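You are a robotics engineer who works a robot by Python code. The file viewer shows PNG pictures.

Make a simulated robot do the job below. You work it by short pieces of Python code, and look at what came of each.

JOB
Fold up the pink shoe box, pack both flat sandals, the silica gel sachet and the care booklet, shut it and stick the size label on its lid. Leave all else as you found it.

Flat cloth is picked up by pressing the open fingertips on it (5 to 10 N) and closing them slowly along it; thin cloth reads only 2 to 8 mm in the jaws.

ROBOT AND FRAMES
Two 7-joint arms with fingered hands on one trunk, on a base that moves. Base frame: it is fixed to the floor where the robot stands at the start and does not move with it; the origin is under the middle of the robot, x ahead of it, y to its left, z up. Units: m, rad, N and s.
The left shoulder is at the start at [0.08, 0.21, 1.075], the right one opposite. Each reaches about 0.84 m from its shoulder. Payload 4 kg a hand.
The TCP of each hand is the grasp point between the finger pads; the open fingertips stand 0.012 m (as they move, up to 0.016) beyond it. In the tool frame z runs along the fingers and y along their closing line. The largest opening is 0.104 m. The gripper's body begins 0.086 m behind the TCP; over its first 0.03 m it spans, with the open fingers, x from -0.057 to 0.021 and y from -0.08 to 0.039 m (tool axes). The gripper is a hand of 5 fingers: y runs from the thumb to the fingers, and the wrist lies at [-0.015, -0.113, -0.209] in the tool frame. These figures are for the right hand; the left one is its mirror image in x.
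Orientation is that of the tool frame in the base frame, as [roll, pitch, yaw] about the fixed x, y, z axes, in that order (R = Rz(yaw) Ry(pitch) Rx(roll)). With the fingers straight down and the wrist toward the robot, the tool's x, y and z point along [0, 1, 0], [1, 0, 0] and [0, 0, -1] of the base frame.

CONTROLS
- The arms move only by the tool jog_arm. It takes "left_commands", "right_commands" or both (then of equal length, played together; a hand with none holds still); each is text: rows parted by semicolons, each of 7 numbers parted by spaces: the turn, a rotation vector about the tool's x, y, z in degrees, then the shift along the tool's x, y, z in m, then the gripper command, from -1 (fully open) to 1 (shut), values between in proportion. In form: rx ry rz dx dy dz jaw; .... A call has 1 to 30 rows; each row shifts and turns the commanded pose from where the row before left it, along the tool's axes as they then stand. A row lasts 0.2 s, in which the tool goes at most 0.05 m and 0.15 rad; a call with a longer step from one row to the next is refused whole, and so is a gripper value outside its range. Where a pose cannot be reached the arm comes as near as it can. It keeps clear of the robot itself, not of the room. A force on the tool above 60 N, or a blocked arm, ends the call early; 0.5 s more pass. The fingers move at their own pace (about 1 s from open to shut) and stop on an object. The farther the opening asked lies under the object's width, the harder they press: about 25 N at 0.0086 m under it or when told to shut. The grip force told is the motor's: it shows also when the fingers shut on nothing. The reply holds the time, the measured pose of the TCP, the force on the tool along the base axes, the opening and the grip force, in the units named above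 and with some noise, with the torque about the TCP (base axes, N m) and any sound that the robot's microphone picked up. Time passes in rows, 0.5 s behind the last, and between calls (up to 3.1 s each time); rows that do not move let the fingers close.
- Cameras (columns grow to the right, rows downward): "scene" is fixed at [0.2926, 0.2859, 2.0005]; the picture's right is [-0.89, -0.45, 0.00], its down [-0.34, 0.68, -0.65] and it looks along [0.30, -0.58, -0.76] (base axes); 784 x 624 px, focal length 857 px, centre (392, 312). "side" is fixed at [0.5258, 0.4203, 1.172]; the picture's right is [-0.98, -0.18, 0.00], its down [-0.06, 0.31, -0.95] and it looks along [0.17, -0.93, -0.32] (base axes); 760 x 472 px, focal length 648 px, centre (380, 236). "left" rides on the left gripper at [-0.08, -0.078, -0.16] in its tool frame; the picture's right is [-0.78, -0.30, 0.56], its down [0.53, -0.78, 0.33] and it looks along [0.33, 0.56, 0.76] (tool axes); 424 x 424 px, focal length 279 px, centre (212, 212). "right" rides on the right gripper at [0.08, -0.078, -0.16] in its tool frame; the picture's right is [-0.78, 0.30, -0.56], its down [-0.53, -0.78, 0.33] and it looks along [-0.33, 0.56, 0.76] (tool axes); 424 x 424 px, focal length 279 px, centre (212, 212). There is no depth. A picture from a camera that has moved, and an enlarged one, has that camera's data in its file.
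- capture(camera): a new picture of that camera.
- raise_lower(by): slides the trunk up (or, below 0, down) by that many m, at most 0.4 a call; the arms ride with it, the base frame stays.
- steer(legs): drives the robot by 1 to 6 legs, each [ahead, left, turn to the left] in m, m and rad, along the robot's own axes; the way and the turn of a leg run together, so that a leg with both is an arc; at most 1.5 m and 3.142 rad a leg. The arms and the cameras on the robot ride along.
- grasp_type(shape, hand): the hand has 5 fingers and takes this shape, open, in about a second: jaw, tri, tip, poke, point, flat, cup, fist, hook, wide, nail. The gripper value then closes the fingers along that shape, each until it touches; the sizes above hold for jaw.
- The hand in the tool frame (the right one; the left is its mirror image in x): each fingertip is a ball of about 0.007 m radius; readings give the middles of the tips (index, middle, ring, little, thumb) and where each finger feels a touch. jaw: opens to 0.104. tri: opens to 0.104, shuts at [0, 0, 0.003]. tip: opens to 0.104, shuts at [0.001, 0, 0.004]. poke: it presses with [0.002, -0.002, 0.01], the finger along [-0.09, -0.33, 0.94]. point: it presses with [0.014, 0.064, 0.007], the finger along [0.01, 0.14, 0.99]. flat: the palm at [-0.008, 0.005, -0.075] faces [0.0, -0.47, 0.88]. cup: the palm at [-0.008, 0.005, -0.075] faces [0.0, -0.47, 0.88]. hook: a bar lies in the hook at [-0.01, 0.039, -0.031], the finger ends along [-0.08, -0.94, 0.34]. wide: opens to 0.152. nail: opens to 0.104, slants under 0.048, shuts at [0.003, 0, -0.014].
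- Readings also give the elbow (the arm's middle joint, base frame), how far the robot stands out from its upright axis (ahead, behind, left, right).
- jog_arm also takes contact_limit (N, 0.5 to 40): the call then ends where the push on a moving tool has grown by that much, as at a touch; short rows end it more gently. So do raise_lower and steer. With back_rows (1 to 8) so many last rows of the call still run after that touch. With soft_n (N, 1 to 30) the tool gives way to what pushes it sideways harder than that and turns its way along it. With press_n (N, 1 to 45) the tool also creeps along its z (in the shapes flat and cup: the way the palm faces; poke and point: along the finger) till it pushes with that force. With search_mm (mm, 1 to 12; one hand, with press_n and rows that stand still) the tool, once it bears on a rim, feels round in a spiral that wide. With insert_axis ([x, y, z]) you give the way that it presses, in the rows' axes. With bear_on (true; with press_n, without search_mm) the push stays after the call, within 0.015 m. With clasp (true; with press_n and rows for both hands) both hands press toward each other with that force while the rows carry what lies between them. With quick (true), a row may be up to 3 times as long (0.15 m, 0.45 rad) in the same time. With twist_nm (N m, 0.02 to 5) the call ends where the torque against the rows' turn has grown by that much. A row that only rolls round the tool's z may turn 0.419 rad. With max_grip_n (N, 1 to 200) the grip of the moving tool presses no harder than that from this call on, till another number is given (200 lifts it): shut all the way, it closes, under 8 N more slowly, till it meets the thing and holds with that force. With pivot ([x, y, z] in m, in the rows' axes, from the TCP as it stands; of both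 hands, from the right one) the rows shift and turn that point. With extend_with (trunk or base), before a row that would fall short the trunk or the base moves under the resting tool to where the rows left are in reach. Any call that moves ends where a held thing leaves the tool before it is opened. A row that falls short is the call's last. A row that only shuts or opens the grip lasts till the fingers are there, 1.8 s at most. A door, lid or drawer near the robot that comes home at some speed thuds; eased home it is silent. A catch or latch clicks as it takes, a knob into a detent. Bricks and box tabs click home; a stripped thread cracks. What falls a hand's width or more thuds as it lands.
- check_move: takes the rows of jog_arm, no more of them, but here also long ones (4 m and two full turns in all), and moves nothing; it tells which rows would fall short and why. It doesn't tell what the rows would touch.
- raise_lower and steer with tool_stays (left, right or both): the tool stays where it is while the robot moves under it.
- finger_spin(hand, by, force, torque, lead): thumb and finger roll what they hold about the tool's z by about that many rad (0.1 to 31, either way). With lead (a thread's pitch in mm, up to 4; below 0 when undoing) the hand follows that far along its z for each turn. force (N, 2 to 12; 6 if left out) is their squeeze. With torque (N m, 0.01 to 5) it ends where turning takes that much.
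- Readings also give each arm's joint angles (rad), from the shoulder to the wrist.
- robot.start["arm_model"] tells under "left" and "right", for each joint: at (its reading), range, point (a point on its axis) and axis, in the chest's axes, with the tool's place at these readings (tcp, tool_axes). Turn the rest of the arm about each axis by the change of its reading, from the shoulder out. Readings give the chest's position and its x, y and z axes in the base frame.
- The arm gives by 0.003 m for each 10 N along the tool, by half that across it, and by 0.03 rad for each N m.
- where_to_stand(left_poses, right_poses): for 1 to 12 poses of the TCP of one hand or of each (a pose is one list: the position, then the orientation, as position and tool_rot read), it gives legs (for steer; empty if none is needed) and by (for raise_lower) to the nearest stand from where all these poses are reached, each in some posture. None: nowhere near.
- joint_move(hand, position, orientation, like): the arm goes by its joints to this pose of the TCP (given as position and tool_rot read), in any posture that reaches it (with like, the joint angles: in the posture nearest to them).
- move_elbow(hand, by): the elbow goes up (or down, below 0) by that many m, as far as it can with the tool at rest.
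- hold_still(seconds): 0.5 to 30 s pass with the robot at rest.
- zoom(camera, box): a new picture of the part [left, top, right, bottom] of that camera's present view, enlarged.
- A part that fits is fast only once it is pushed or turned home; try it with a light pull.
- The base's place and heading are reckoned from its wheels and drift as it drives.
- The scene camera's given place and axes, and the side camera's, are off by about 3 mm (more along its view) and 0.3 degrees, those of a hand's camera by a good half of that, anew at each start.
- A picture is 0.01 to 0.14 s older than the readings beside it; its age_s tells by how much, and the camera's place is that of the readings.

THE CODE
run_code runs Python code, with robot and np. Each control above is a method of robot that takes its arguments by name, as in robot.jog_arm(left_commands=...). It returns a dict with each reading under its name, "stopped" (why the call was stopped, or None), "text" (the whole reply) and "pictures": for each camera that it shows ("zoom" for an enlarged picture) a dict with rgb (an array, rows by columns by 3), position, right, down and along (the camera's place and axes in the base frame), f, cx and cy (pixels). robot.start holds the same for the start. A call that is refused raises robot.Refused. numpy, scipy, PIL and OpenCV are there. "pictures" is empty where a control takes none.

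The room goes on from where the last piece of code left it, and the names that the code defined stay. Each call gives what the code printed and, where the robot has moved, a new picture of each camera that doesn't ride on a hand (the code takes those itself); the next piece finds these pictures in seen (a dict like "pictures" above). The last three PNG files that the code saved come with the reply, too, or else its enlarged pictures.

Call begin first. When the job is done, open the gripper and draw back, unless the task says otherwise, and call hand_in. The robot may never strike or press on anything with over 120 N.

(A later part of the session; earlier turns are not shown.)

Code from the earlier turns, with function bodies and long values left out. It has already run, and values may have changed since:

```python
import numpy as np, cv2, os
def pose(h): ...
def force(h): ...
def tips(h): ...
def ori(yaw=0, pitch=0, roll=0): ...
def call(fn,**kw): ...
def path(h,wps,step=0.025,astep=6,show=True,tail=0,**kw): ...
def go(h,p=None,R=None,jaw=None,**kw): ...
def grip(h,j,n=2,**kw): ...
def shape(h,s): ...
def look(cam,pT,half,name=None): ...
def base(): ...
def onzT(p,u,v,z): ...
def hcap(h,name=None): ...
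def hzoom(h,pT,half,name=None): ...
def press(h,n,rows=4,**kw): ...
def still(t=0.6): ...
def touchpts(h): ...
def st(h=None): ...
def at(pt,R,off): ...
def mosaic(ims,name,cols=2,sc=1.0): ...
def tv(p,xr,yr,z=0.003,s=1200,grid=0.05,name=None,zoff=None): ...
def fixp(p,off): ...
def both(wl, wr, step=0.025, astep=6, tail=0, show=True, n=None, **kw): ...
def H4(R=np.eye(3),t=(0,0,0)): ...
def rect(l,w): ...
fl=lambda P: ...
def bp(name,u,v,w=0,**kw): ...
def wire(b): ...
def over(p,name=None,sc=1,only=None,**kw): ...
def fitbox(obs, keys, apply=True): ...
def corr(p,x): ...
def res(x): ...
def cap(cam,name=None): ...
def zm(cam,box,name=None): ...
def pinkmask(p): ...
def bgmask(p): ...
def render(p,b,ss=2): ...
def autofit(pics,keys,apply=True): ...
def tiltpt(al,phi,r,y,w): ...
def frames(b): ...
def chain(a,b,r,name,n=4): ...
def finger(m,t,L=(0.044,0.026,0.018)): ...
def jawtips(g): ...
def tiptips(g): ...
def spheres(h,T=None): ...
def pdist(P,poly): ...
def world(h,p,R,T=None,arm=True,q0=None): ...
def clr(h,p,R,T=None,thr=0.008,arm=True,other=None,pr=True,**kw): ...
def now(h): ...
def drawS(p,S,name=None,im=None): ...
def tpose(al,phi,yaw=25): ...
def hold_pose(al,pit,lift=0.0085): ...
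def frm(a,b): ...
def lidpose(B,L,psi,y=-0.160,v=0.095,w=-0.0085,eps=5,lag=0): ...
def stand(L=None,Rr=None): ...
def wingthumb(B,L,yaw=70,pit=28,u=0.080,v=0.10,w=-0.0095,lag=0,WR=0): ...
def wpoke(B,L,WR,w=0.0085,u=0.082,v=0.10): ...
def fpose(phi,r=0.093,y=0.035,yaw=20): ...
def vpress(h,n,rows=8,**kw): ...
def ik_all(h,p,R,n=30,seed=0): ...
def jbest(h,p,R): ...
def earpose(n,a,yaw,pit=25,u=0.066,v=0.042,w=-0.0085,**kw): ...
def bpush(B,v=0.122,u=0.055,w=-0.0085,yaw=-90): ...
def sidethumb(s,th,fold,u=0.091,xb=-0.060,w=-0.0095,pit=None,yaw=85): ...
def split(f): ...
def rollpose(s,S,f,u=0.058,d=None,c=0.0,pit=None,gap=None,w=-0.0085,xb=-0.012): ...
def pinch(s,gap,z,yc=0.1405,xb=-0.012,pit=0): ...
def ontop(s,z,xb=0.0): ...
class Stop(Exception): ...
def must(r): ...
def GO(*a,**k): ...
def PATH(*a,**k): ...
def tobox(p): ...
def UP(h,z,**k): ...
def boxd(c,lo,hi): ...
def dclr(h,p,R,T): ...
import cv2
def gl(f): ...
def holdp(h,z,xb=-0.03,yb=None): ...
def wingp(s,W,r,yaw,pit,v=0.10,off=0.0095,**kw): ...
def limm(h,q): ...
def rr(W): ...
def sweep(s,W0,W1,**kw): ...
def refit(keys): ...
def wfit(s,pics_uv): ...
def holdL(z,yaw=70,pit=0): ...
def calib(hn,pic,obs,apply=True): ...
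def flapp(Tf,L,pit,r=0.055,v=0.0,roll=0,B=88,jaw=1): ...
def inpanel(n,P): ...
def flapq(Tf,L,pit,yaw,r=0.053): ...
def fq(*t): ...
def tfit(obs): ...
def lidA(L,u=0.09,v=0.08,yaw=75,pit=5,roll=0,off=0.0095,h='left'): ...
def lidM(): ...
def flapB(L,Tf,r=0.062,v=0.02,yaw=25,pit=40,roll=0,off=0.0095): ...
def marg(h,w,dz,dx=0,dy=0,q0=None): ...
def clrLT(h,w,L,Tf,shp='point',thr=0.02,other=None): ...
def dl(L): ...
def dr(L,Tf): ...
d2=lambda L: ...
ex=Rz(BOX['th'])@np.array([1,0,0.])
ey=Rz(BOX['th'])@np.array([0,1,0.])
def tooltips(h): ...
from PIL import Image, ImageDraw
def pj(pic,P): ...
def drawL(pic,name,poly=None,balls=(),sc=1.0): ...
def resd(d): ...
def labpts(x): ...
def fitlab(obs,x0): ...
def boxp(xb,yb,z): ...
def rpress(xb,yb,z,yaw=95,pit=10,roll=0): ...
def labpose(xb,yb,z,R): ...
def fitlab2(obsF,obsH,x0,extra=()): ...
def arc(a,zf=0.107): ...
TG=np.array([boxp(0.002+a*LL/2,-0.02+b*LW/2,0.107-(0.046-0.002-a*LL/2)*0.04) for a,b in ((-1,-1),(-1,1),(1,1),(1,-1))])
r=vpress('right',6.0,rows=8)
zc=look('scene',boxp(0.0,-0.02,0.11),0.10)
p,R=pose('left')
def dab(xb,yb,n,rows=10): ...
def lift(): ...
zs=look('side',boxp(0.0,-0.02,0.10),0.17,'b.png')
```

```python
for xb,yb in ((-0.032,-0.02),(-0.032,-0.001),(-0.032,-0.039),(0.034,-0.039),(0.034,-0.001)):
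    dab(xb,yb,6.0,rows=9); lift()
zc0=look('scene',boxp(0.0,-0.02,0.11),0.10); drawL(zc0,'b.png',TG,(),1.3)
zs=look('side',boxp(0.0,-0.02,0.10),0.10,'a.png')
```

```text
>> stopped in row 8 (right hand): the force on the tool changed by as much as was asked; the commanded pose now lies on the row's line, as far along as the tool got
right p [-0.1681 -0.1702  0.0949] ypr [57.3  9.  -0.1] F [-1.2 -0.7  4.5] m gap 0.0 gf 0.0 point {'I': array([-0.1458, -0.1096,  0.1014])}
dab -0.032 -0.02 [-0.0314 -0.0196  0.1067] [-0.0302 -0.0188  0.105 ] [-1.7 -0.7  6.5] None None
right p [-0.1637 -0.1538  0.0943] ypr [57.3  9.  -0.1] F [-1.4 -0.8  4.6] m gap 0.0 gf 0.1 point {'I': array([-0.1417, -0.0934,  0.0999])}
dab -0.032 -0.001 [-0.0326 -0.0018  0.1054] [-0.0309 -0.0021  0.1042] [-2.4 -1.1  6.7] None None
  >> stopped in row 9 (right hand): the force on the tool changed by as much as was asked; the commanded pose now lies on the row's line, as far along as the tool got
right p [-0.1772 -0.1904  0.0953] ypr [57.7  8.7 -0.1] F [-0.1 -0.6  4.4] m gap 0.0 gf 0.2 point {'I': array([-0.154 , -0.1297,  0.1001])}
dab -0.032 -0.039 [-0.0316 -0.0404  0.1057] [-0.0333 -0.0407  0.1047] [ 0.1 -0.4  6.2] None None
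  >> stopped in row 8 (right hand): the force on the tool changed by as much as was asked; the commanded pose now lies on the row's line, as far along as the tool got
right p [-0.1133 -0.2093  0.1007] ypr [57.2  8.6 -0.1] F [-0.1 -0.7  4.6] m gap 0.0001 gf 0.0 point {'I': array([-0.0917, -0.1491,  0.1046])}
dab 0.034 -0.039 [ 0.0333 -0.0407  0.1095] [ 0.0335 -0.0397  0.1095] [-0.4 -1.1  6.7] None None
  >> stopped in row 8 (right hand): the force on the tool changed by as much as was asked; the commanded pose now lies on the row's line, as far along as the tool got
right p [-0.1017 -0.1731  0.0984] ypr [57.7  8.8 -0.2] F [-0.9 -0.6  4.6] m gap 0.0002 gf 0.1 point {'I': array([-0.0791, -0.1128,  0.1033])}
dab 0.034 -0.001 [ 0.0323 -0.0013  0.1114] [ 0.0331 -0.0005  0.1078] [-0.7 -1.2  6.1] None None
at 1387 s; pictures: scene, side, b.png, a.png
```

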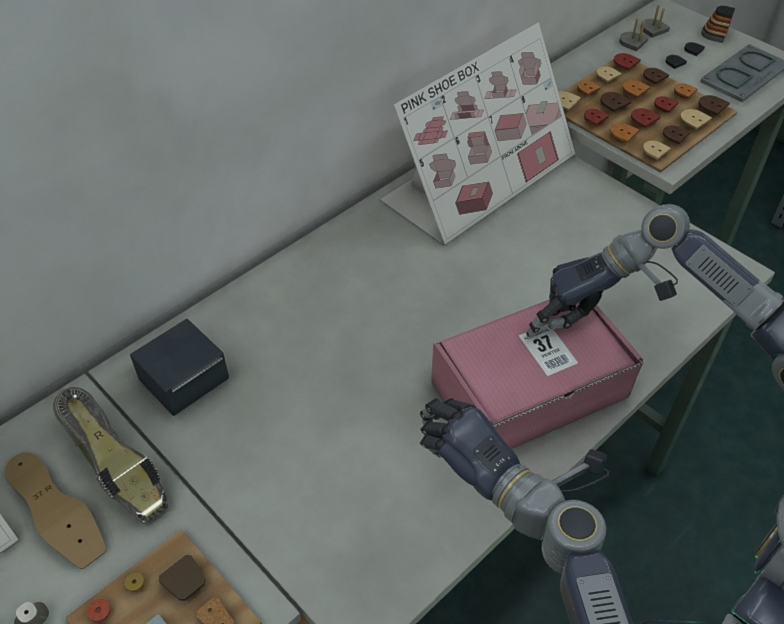

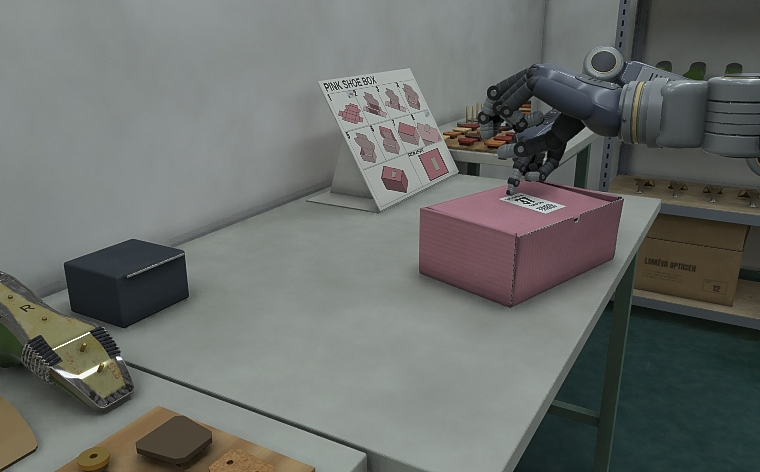

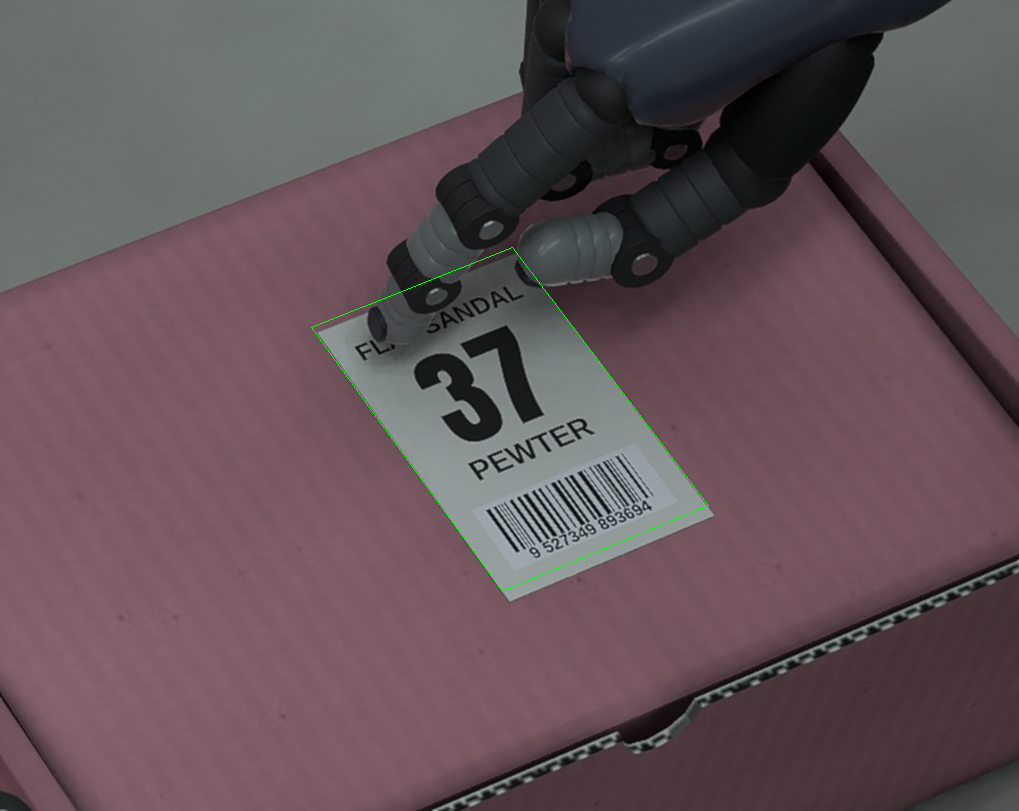

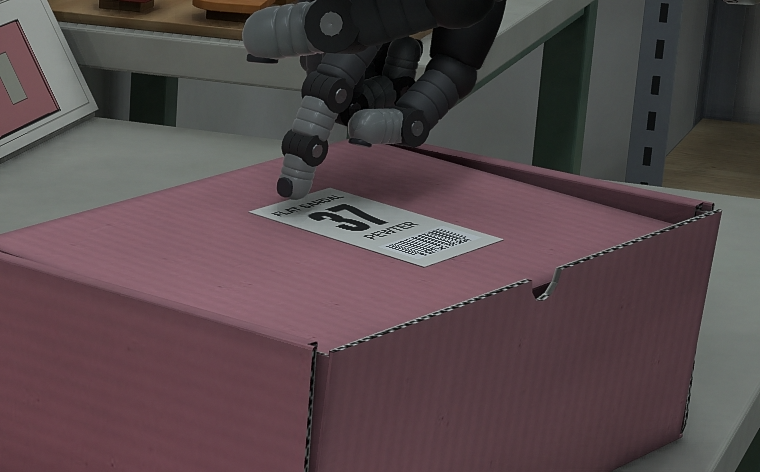

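```python
dab(-0.005,-0.02,2.0,rows=4)
p,R=pose('right'); t0=tobox(tips('right')[0])
for d in (0.004,0.008,0.012):
    r=go('right',p+ex*d+np.array([0,0,d*0.06]),R,step=0.002,tail=3); print(np.round(tobox(tips('right')[0]),4),r['stopped'],r.get('heard'))
lift()
PATH('right',[rpress(0.0,-0.12,0.17,70,10)],step=0.015)
zc1=look('scene',boxp(0.0,-0.02,0.11),0.10); drawL(zc1,'b.png',TG,(),1.3)
```

```text
>> stopped in row 9 (right hand): the force on the tool changed by as much as was asked; the commanded pose now lies on the row's line, as far along as the tool got
right p [-0.1441 -0.1796  0.0989] ypr [57.6  7.9  0.1] F [-0.3 -0.2  1.6] m gap 0.0959 gf 0.1 point {'I': array([-0.1229, -0.1197,  0.1028])}
dab -0.005 -0.02 [-0.0041 -0.0201  0.1074] [-0.0052 -0.0203  0.1069] [-0.7 -0.2  2.1] None None
right p [-0.1401 -0.1805  0.0985] ypr [57.9  8.2  0.1] F [-1.7 -0.   2.9] m gap 0.0004 gf 0.2 point {'I': array([-0.1184, -0.1212,  0.1011])}
[-0.002  -0.0221  0.1074] None None
right p [-0.1381 -0.1801  0.0995] ypr [57.8  8.1  0.2] F [-1.1  0.6  2.3] m gap 0.0004 gf 0.1 point {'I': array([-0.1163, -0.119 ,  0.1028])}
[ 0.0016 -0.0192  0.1086] None None
right p [-0.1314 -0.1855  0.0997] ypr [57.6  7.8 -0.2] F [-1.5  1.7  2.4] m gap 0.096 gf 0.1 point {'I': array([-0.1098, -0.1253,  0.1023])}
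[ 0.0086 -0.0225  0.1083] None None
right p [-0.173  -0.2746  0.1569] ypr [52.5  9.9  0.2] F [-0.1  0.3 -0.4]  gap 0.0 gf 0.1 point
at 1400 s; pictures: scene, side, b.png
```

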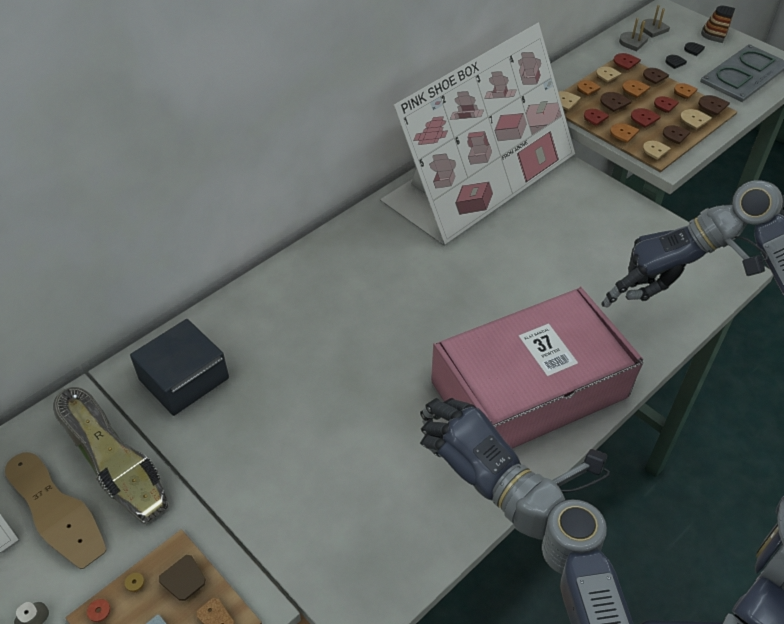

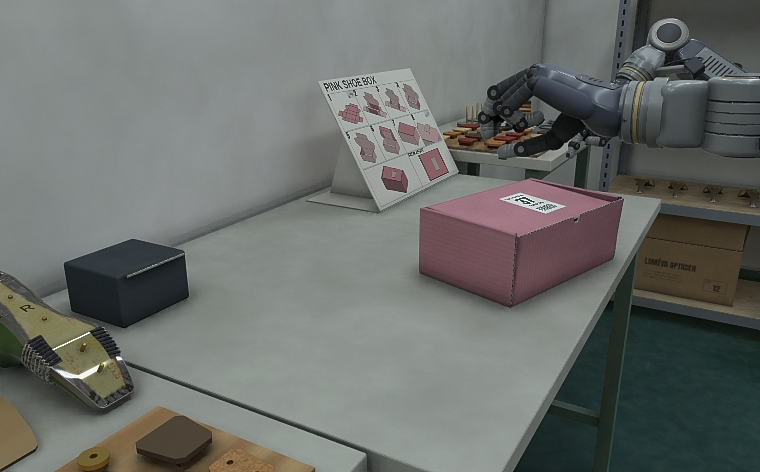

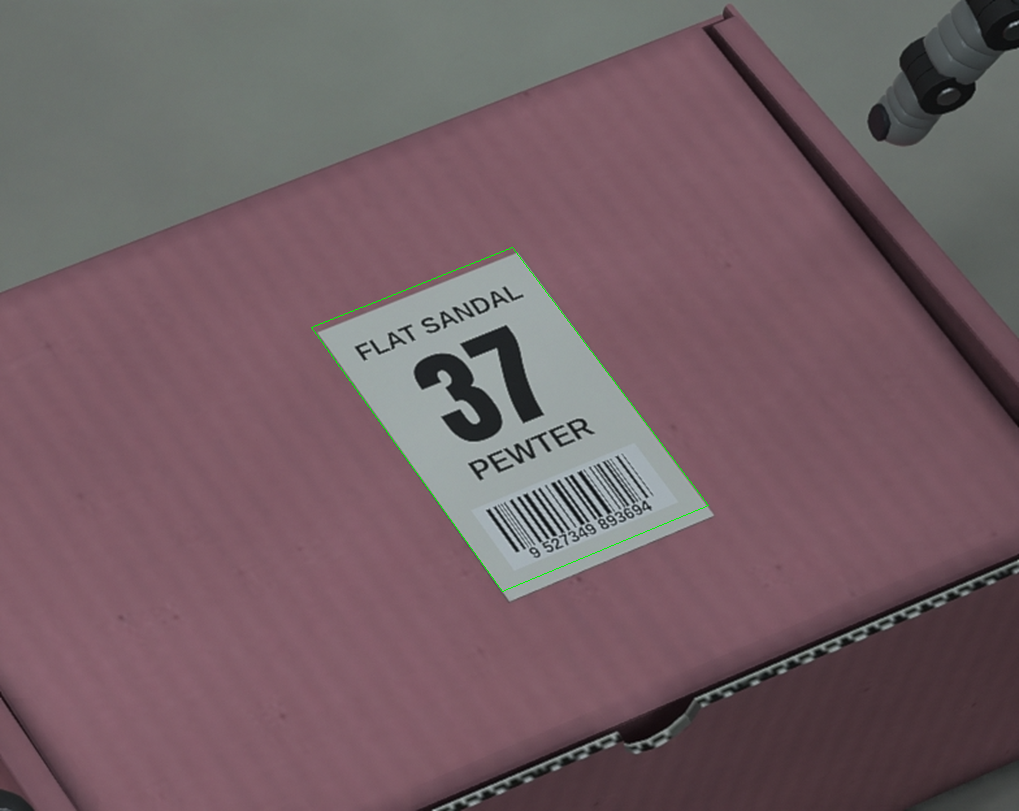

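```python
PATH('right',[(np.array([-0.22,-0.33,0.25]),ori(30,20,0)),(np.array([-0.28,-0.36,0.30]),ori(10,30,0))])
PATH('left',[(np.array([-0.25,0.24,0.30]),ori(0,35,0))])
shape('right','jaw'); shape('left','jaw')
grip('left',-1,n=2,max_grip_n=200); grip('right',-1,n=2)
must(call('steer',legs=[[-0.12,0,0]])); call('hold_still',seconds=8); st(); print(base())
sc=cap('scene'); sd=cap('side')
s0=robot.start['pictures']
mosaic([s0['scene']['rgb'],sc['rgb']],'a.png',cols=2)
mosaic([s0['side']['rgb'],sd['rgb']],'b.png',cols=2)
def dif(a,b):
    a=cv2.GaussianBlur(a.astype(np.float32),(0,0),1.2); b=cv2.GaussianBlur(b.astype(np.float32),(0,0),1.2)
    b*=np.median(a)/np.median(b); return np.clip(np.abs(a-b)*4,0,255).astype(np.uint8)
Image.fromarray(dif(s0['scene']['rgb'],sc['rgb'])).save('c.png')
```

```text
right p [-0.282  -0.3592  0.3003] ypr [10.  30.1  0.2] F [-0.2 -0.4 -0.5]  gap 0.0 gf 0.0 point 
  >> left hand out of reach, approached as far as the arm can: row 4 (row 4: the arm would meet the robot's body; short by 0.014 m and 0.035 rad)
left p [-0.2404  0.2339  0.295 ] ypr [ 0.  37.2 -0.1] F [-0.2  0.7 -0.2]  gap 0.0152 gf 0.1 tri 
left p [-0.2404  0.2339  0.2951] ypr [ 0.  37.2 -0. ] F [ 0.  -0.1  0.1] m gap 0.0981 gf 0.0 jaw 
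right p [-0.2837 -0.3591  0.2995] ypr [10.  30.1  0.2] F [-0.1  0.   0. ] m gap 0.0957 gf 0.0 jaw 
left p [-0.3605  0.2328  0.2942] ypr [ 0.1 37.2  0.1] F [ 0.  0. -0.] m gap 0.0981 gf 0.2 jaw 
right p [-0.403  -0.3595  0.2984] ypr [10.1 30.1  0.2] F [-0.   0.1 -0. ] m gap 0.0957 gf 0.1 jaw 
(array([-0.813 , -0.0881]), np.float64(0.1954661395072849), 1.2281)
at 1420 s; pictures: scene, side, a.png, b.png, c.png
```

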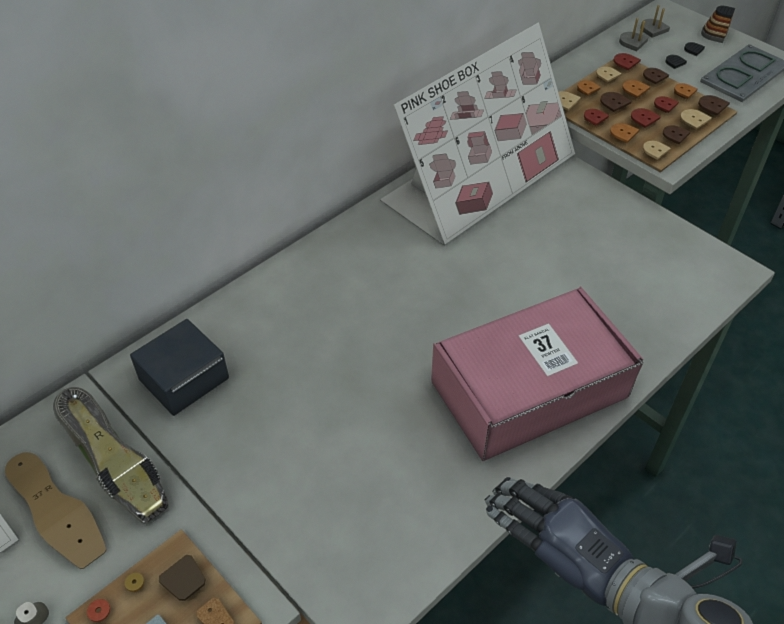

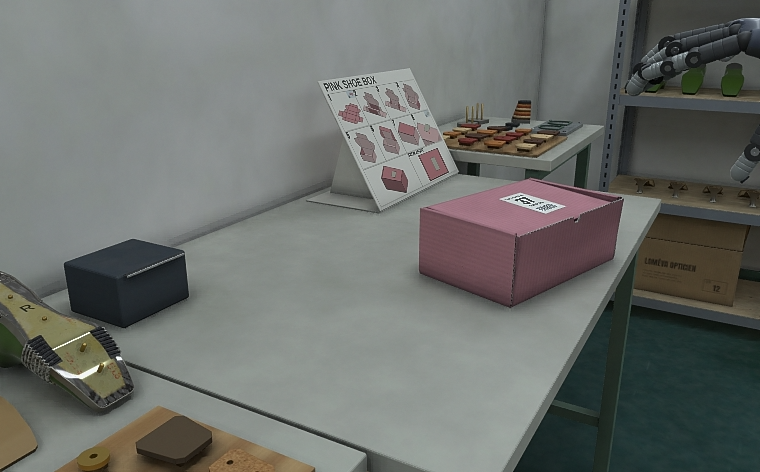

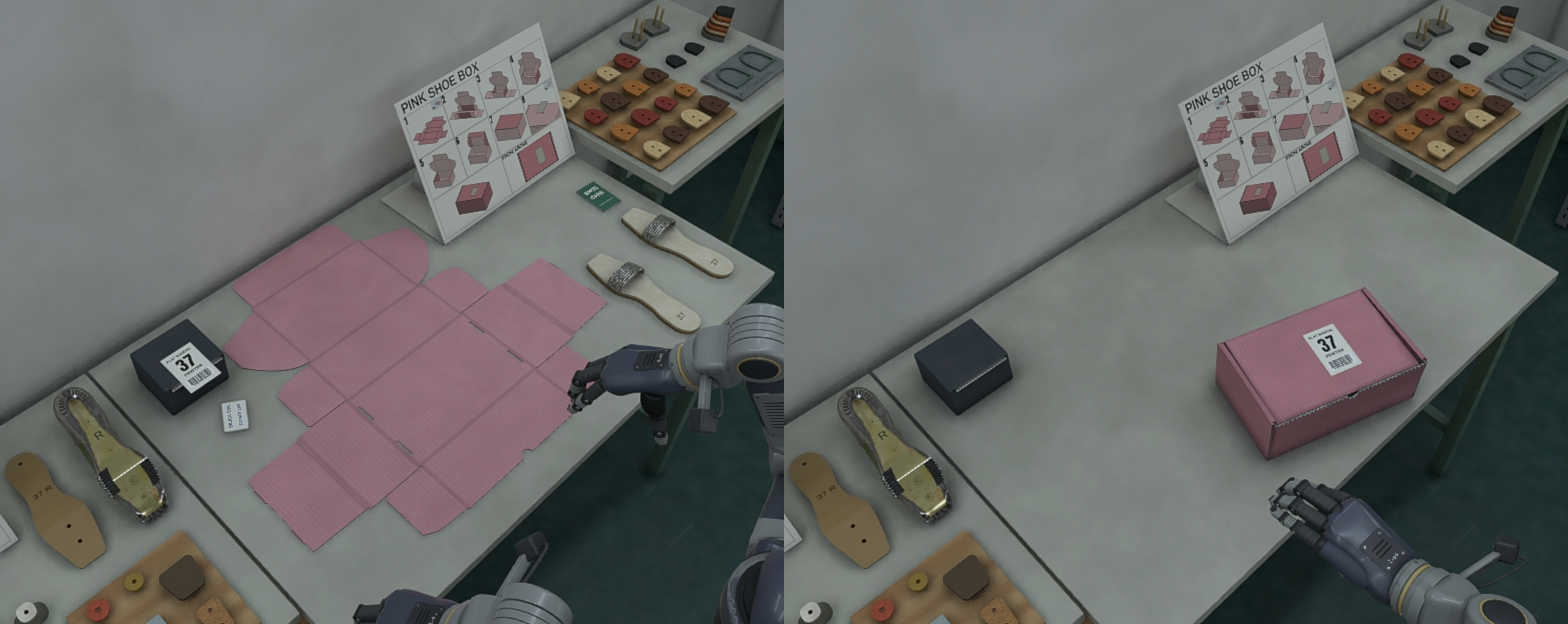

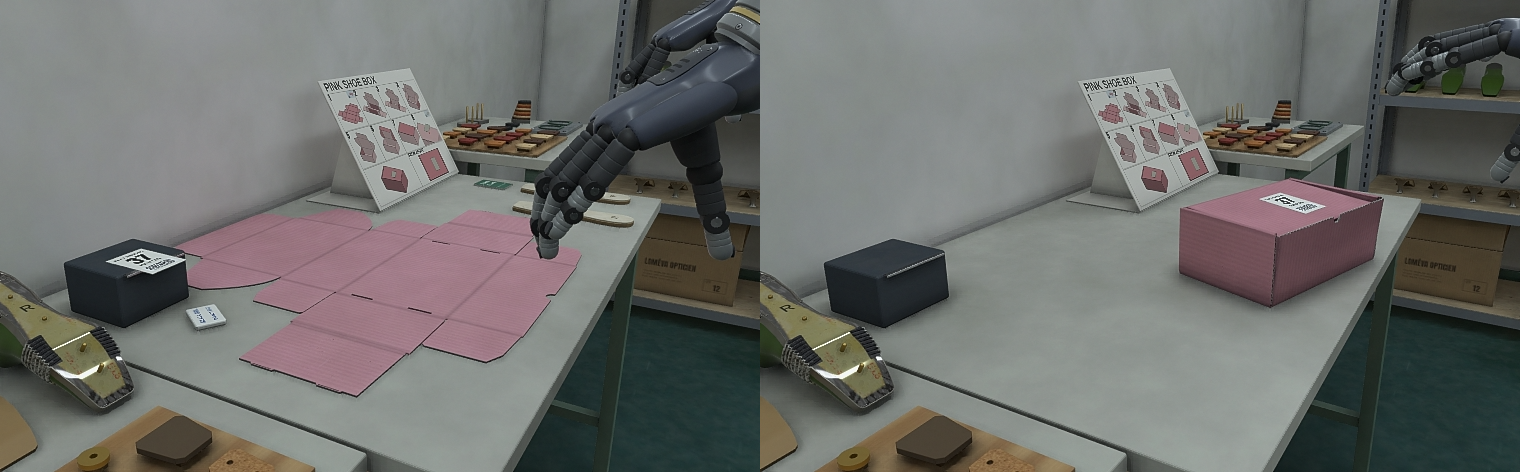

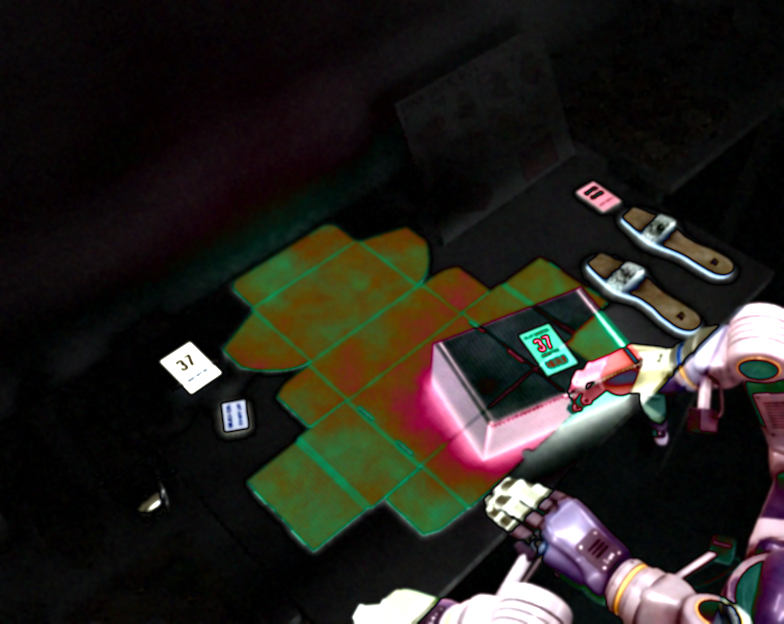

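```python
zs=look('side',boxp(0,0,0.06),0.17,'a.png'); zc=look('scene',boxp(0,0,0.08),0.19,'b.png')
g=zc['rgb'].astype(int); m=((g.min(2)>120)&(np.abs(g[...,0]-g[...,1])<18)).astype(np.uint8)
q0,_=pj(zc,boxp(0,-0.02,0.103))
yy,xx_=np.mgrid[:m.shape[0],:m.shape[1]]; m&=(np.hypot(xx_-q0[0],yy-q0[1])<110).astype(np.uint8)
cn=max(cv2.findContours(cv2.morphologyEx(m,cv2.MORPH_CLOSE,np.ones((5,5))),cv2.RETR_EXTERNAL,cv2.CHAIN_APPROX_NONE)[0],key=cv2.contourArea)
ap=cv2.approxPolyDP(cv2.convexHull(cn),6,True)[:,0]
P_=[]
for u,v in ap:
    b=tobox(onzT(zc,u,v,0.103)); b=tobox(onzT(zc,u,v,0.103+0.055*b[0])); P_.append(b)
P_=np.array(P_); print(np.round(P_,4), 'centre',np.round(P_.mean(0),4))
```

```text
[[ 0.0453 -0.0507  0.1056]
 [-0.043  -0.0504  0.1006]
 [-0.0433  0.0079  0.1005]
 [ 0.0455  0.0078  0.1056]] centre [ 0.0011 -0.0214  0.1031]
at 1423 s; pictures: a.png, b.png
```

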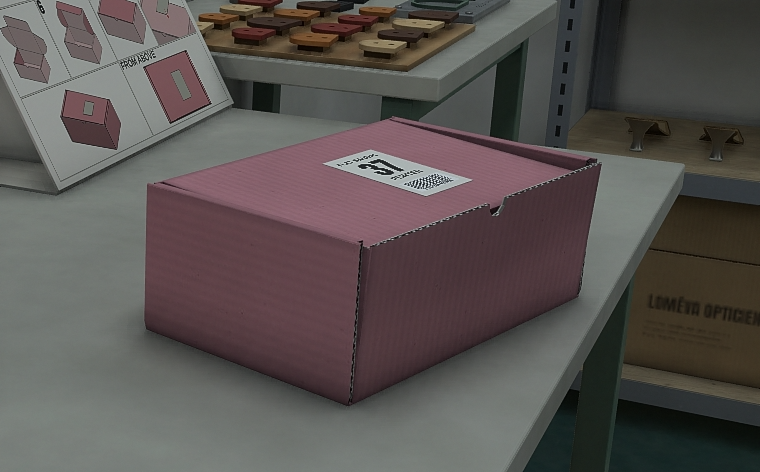

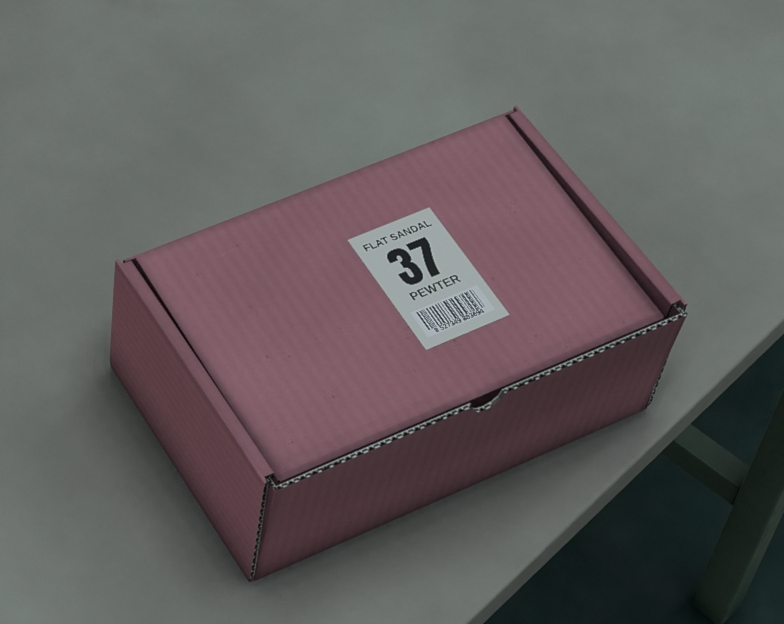

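Request:
hand_in()

```text
Handed in.
```

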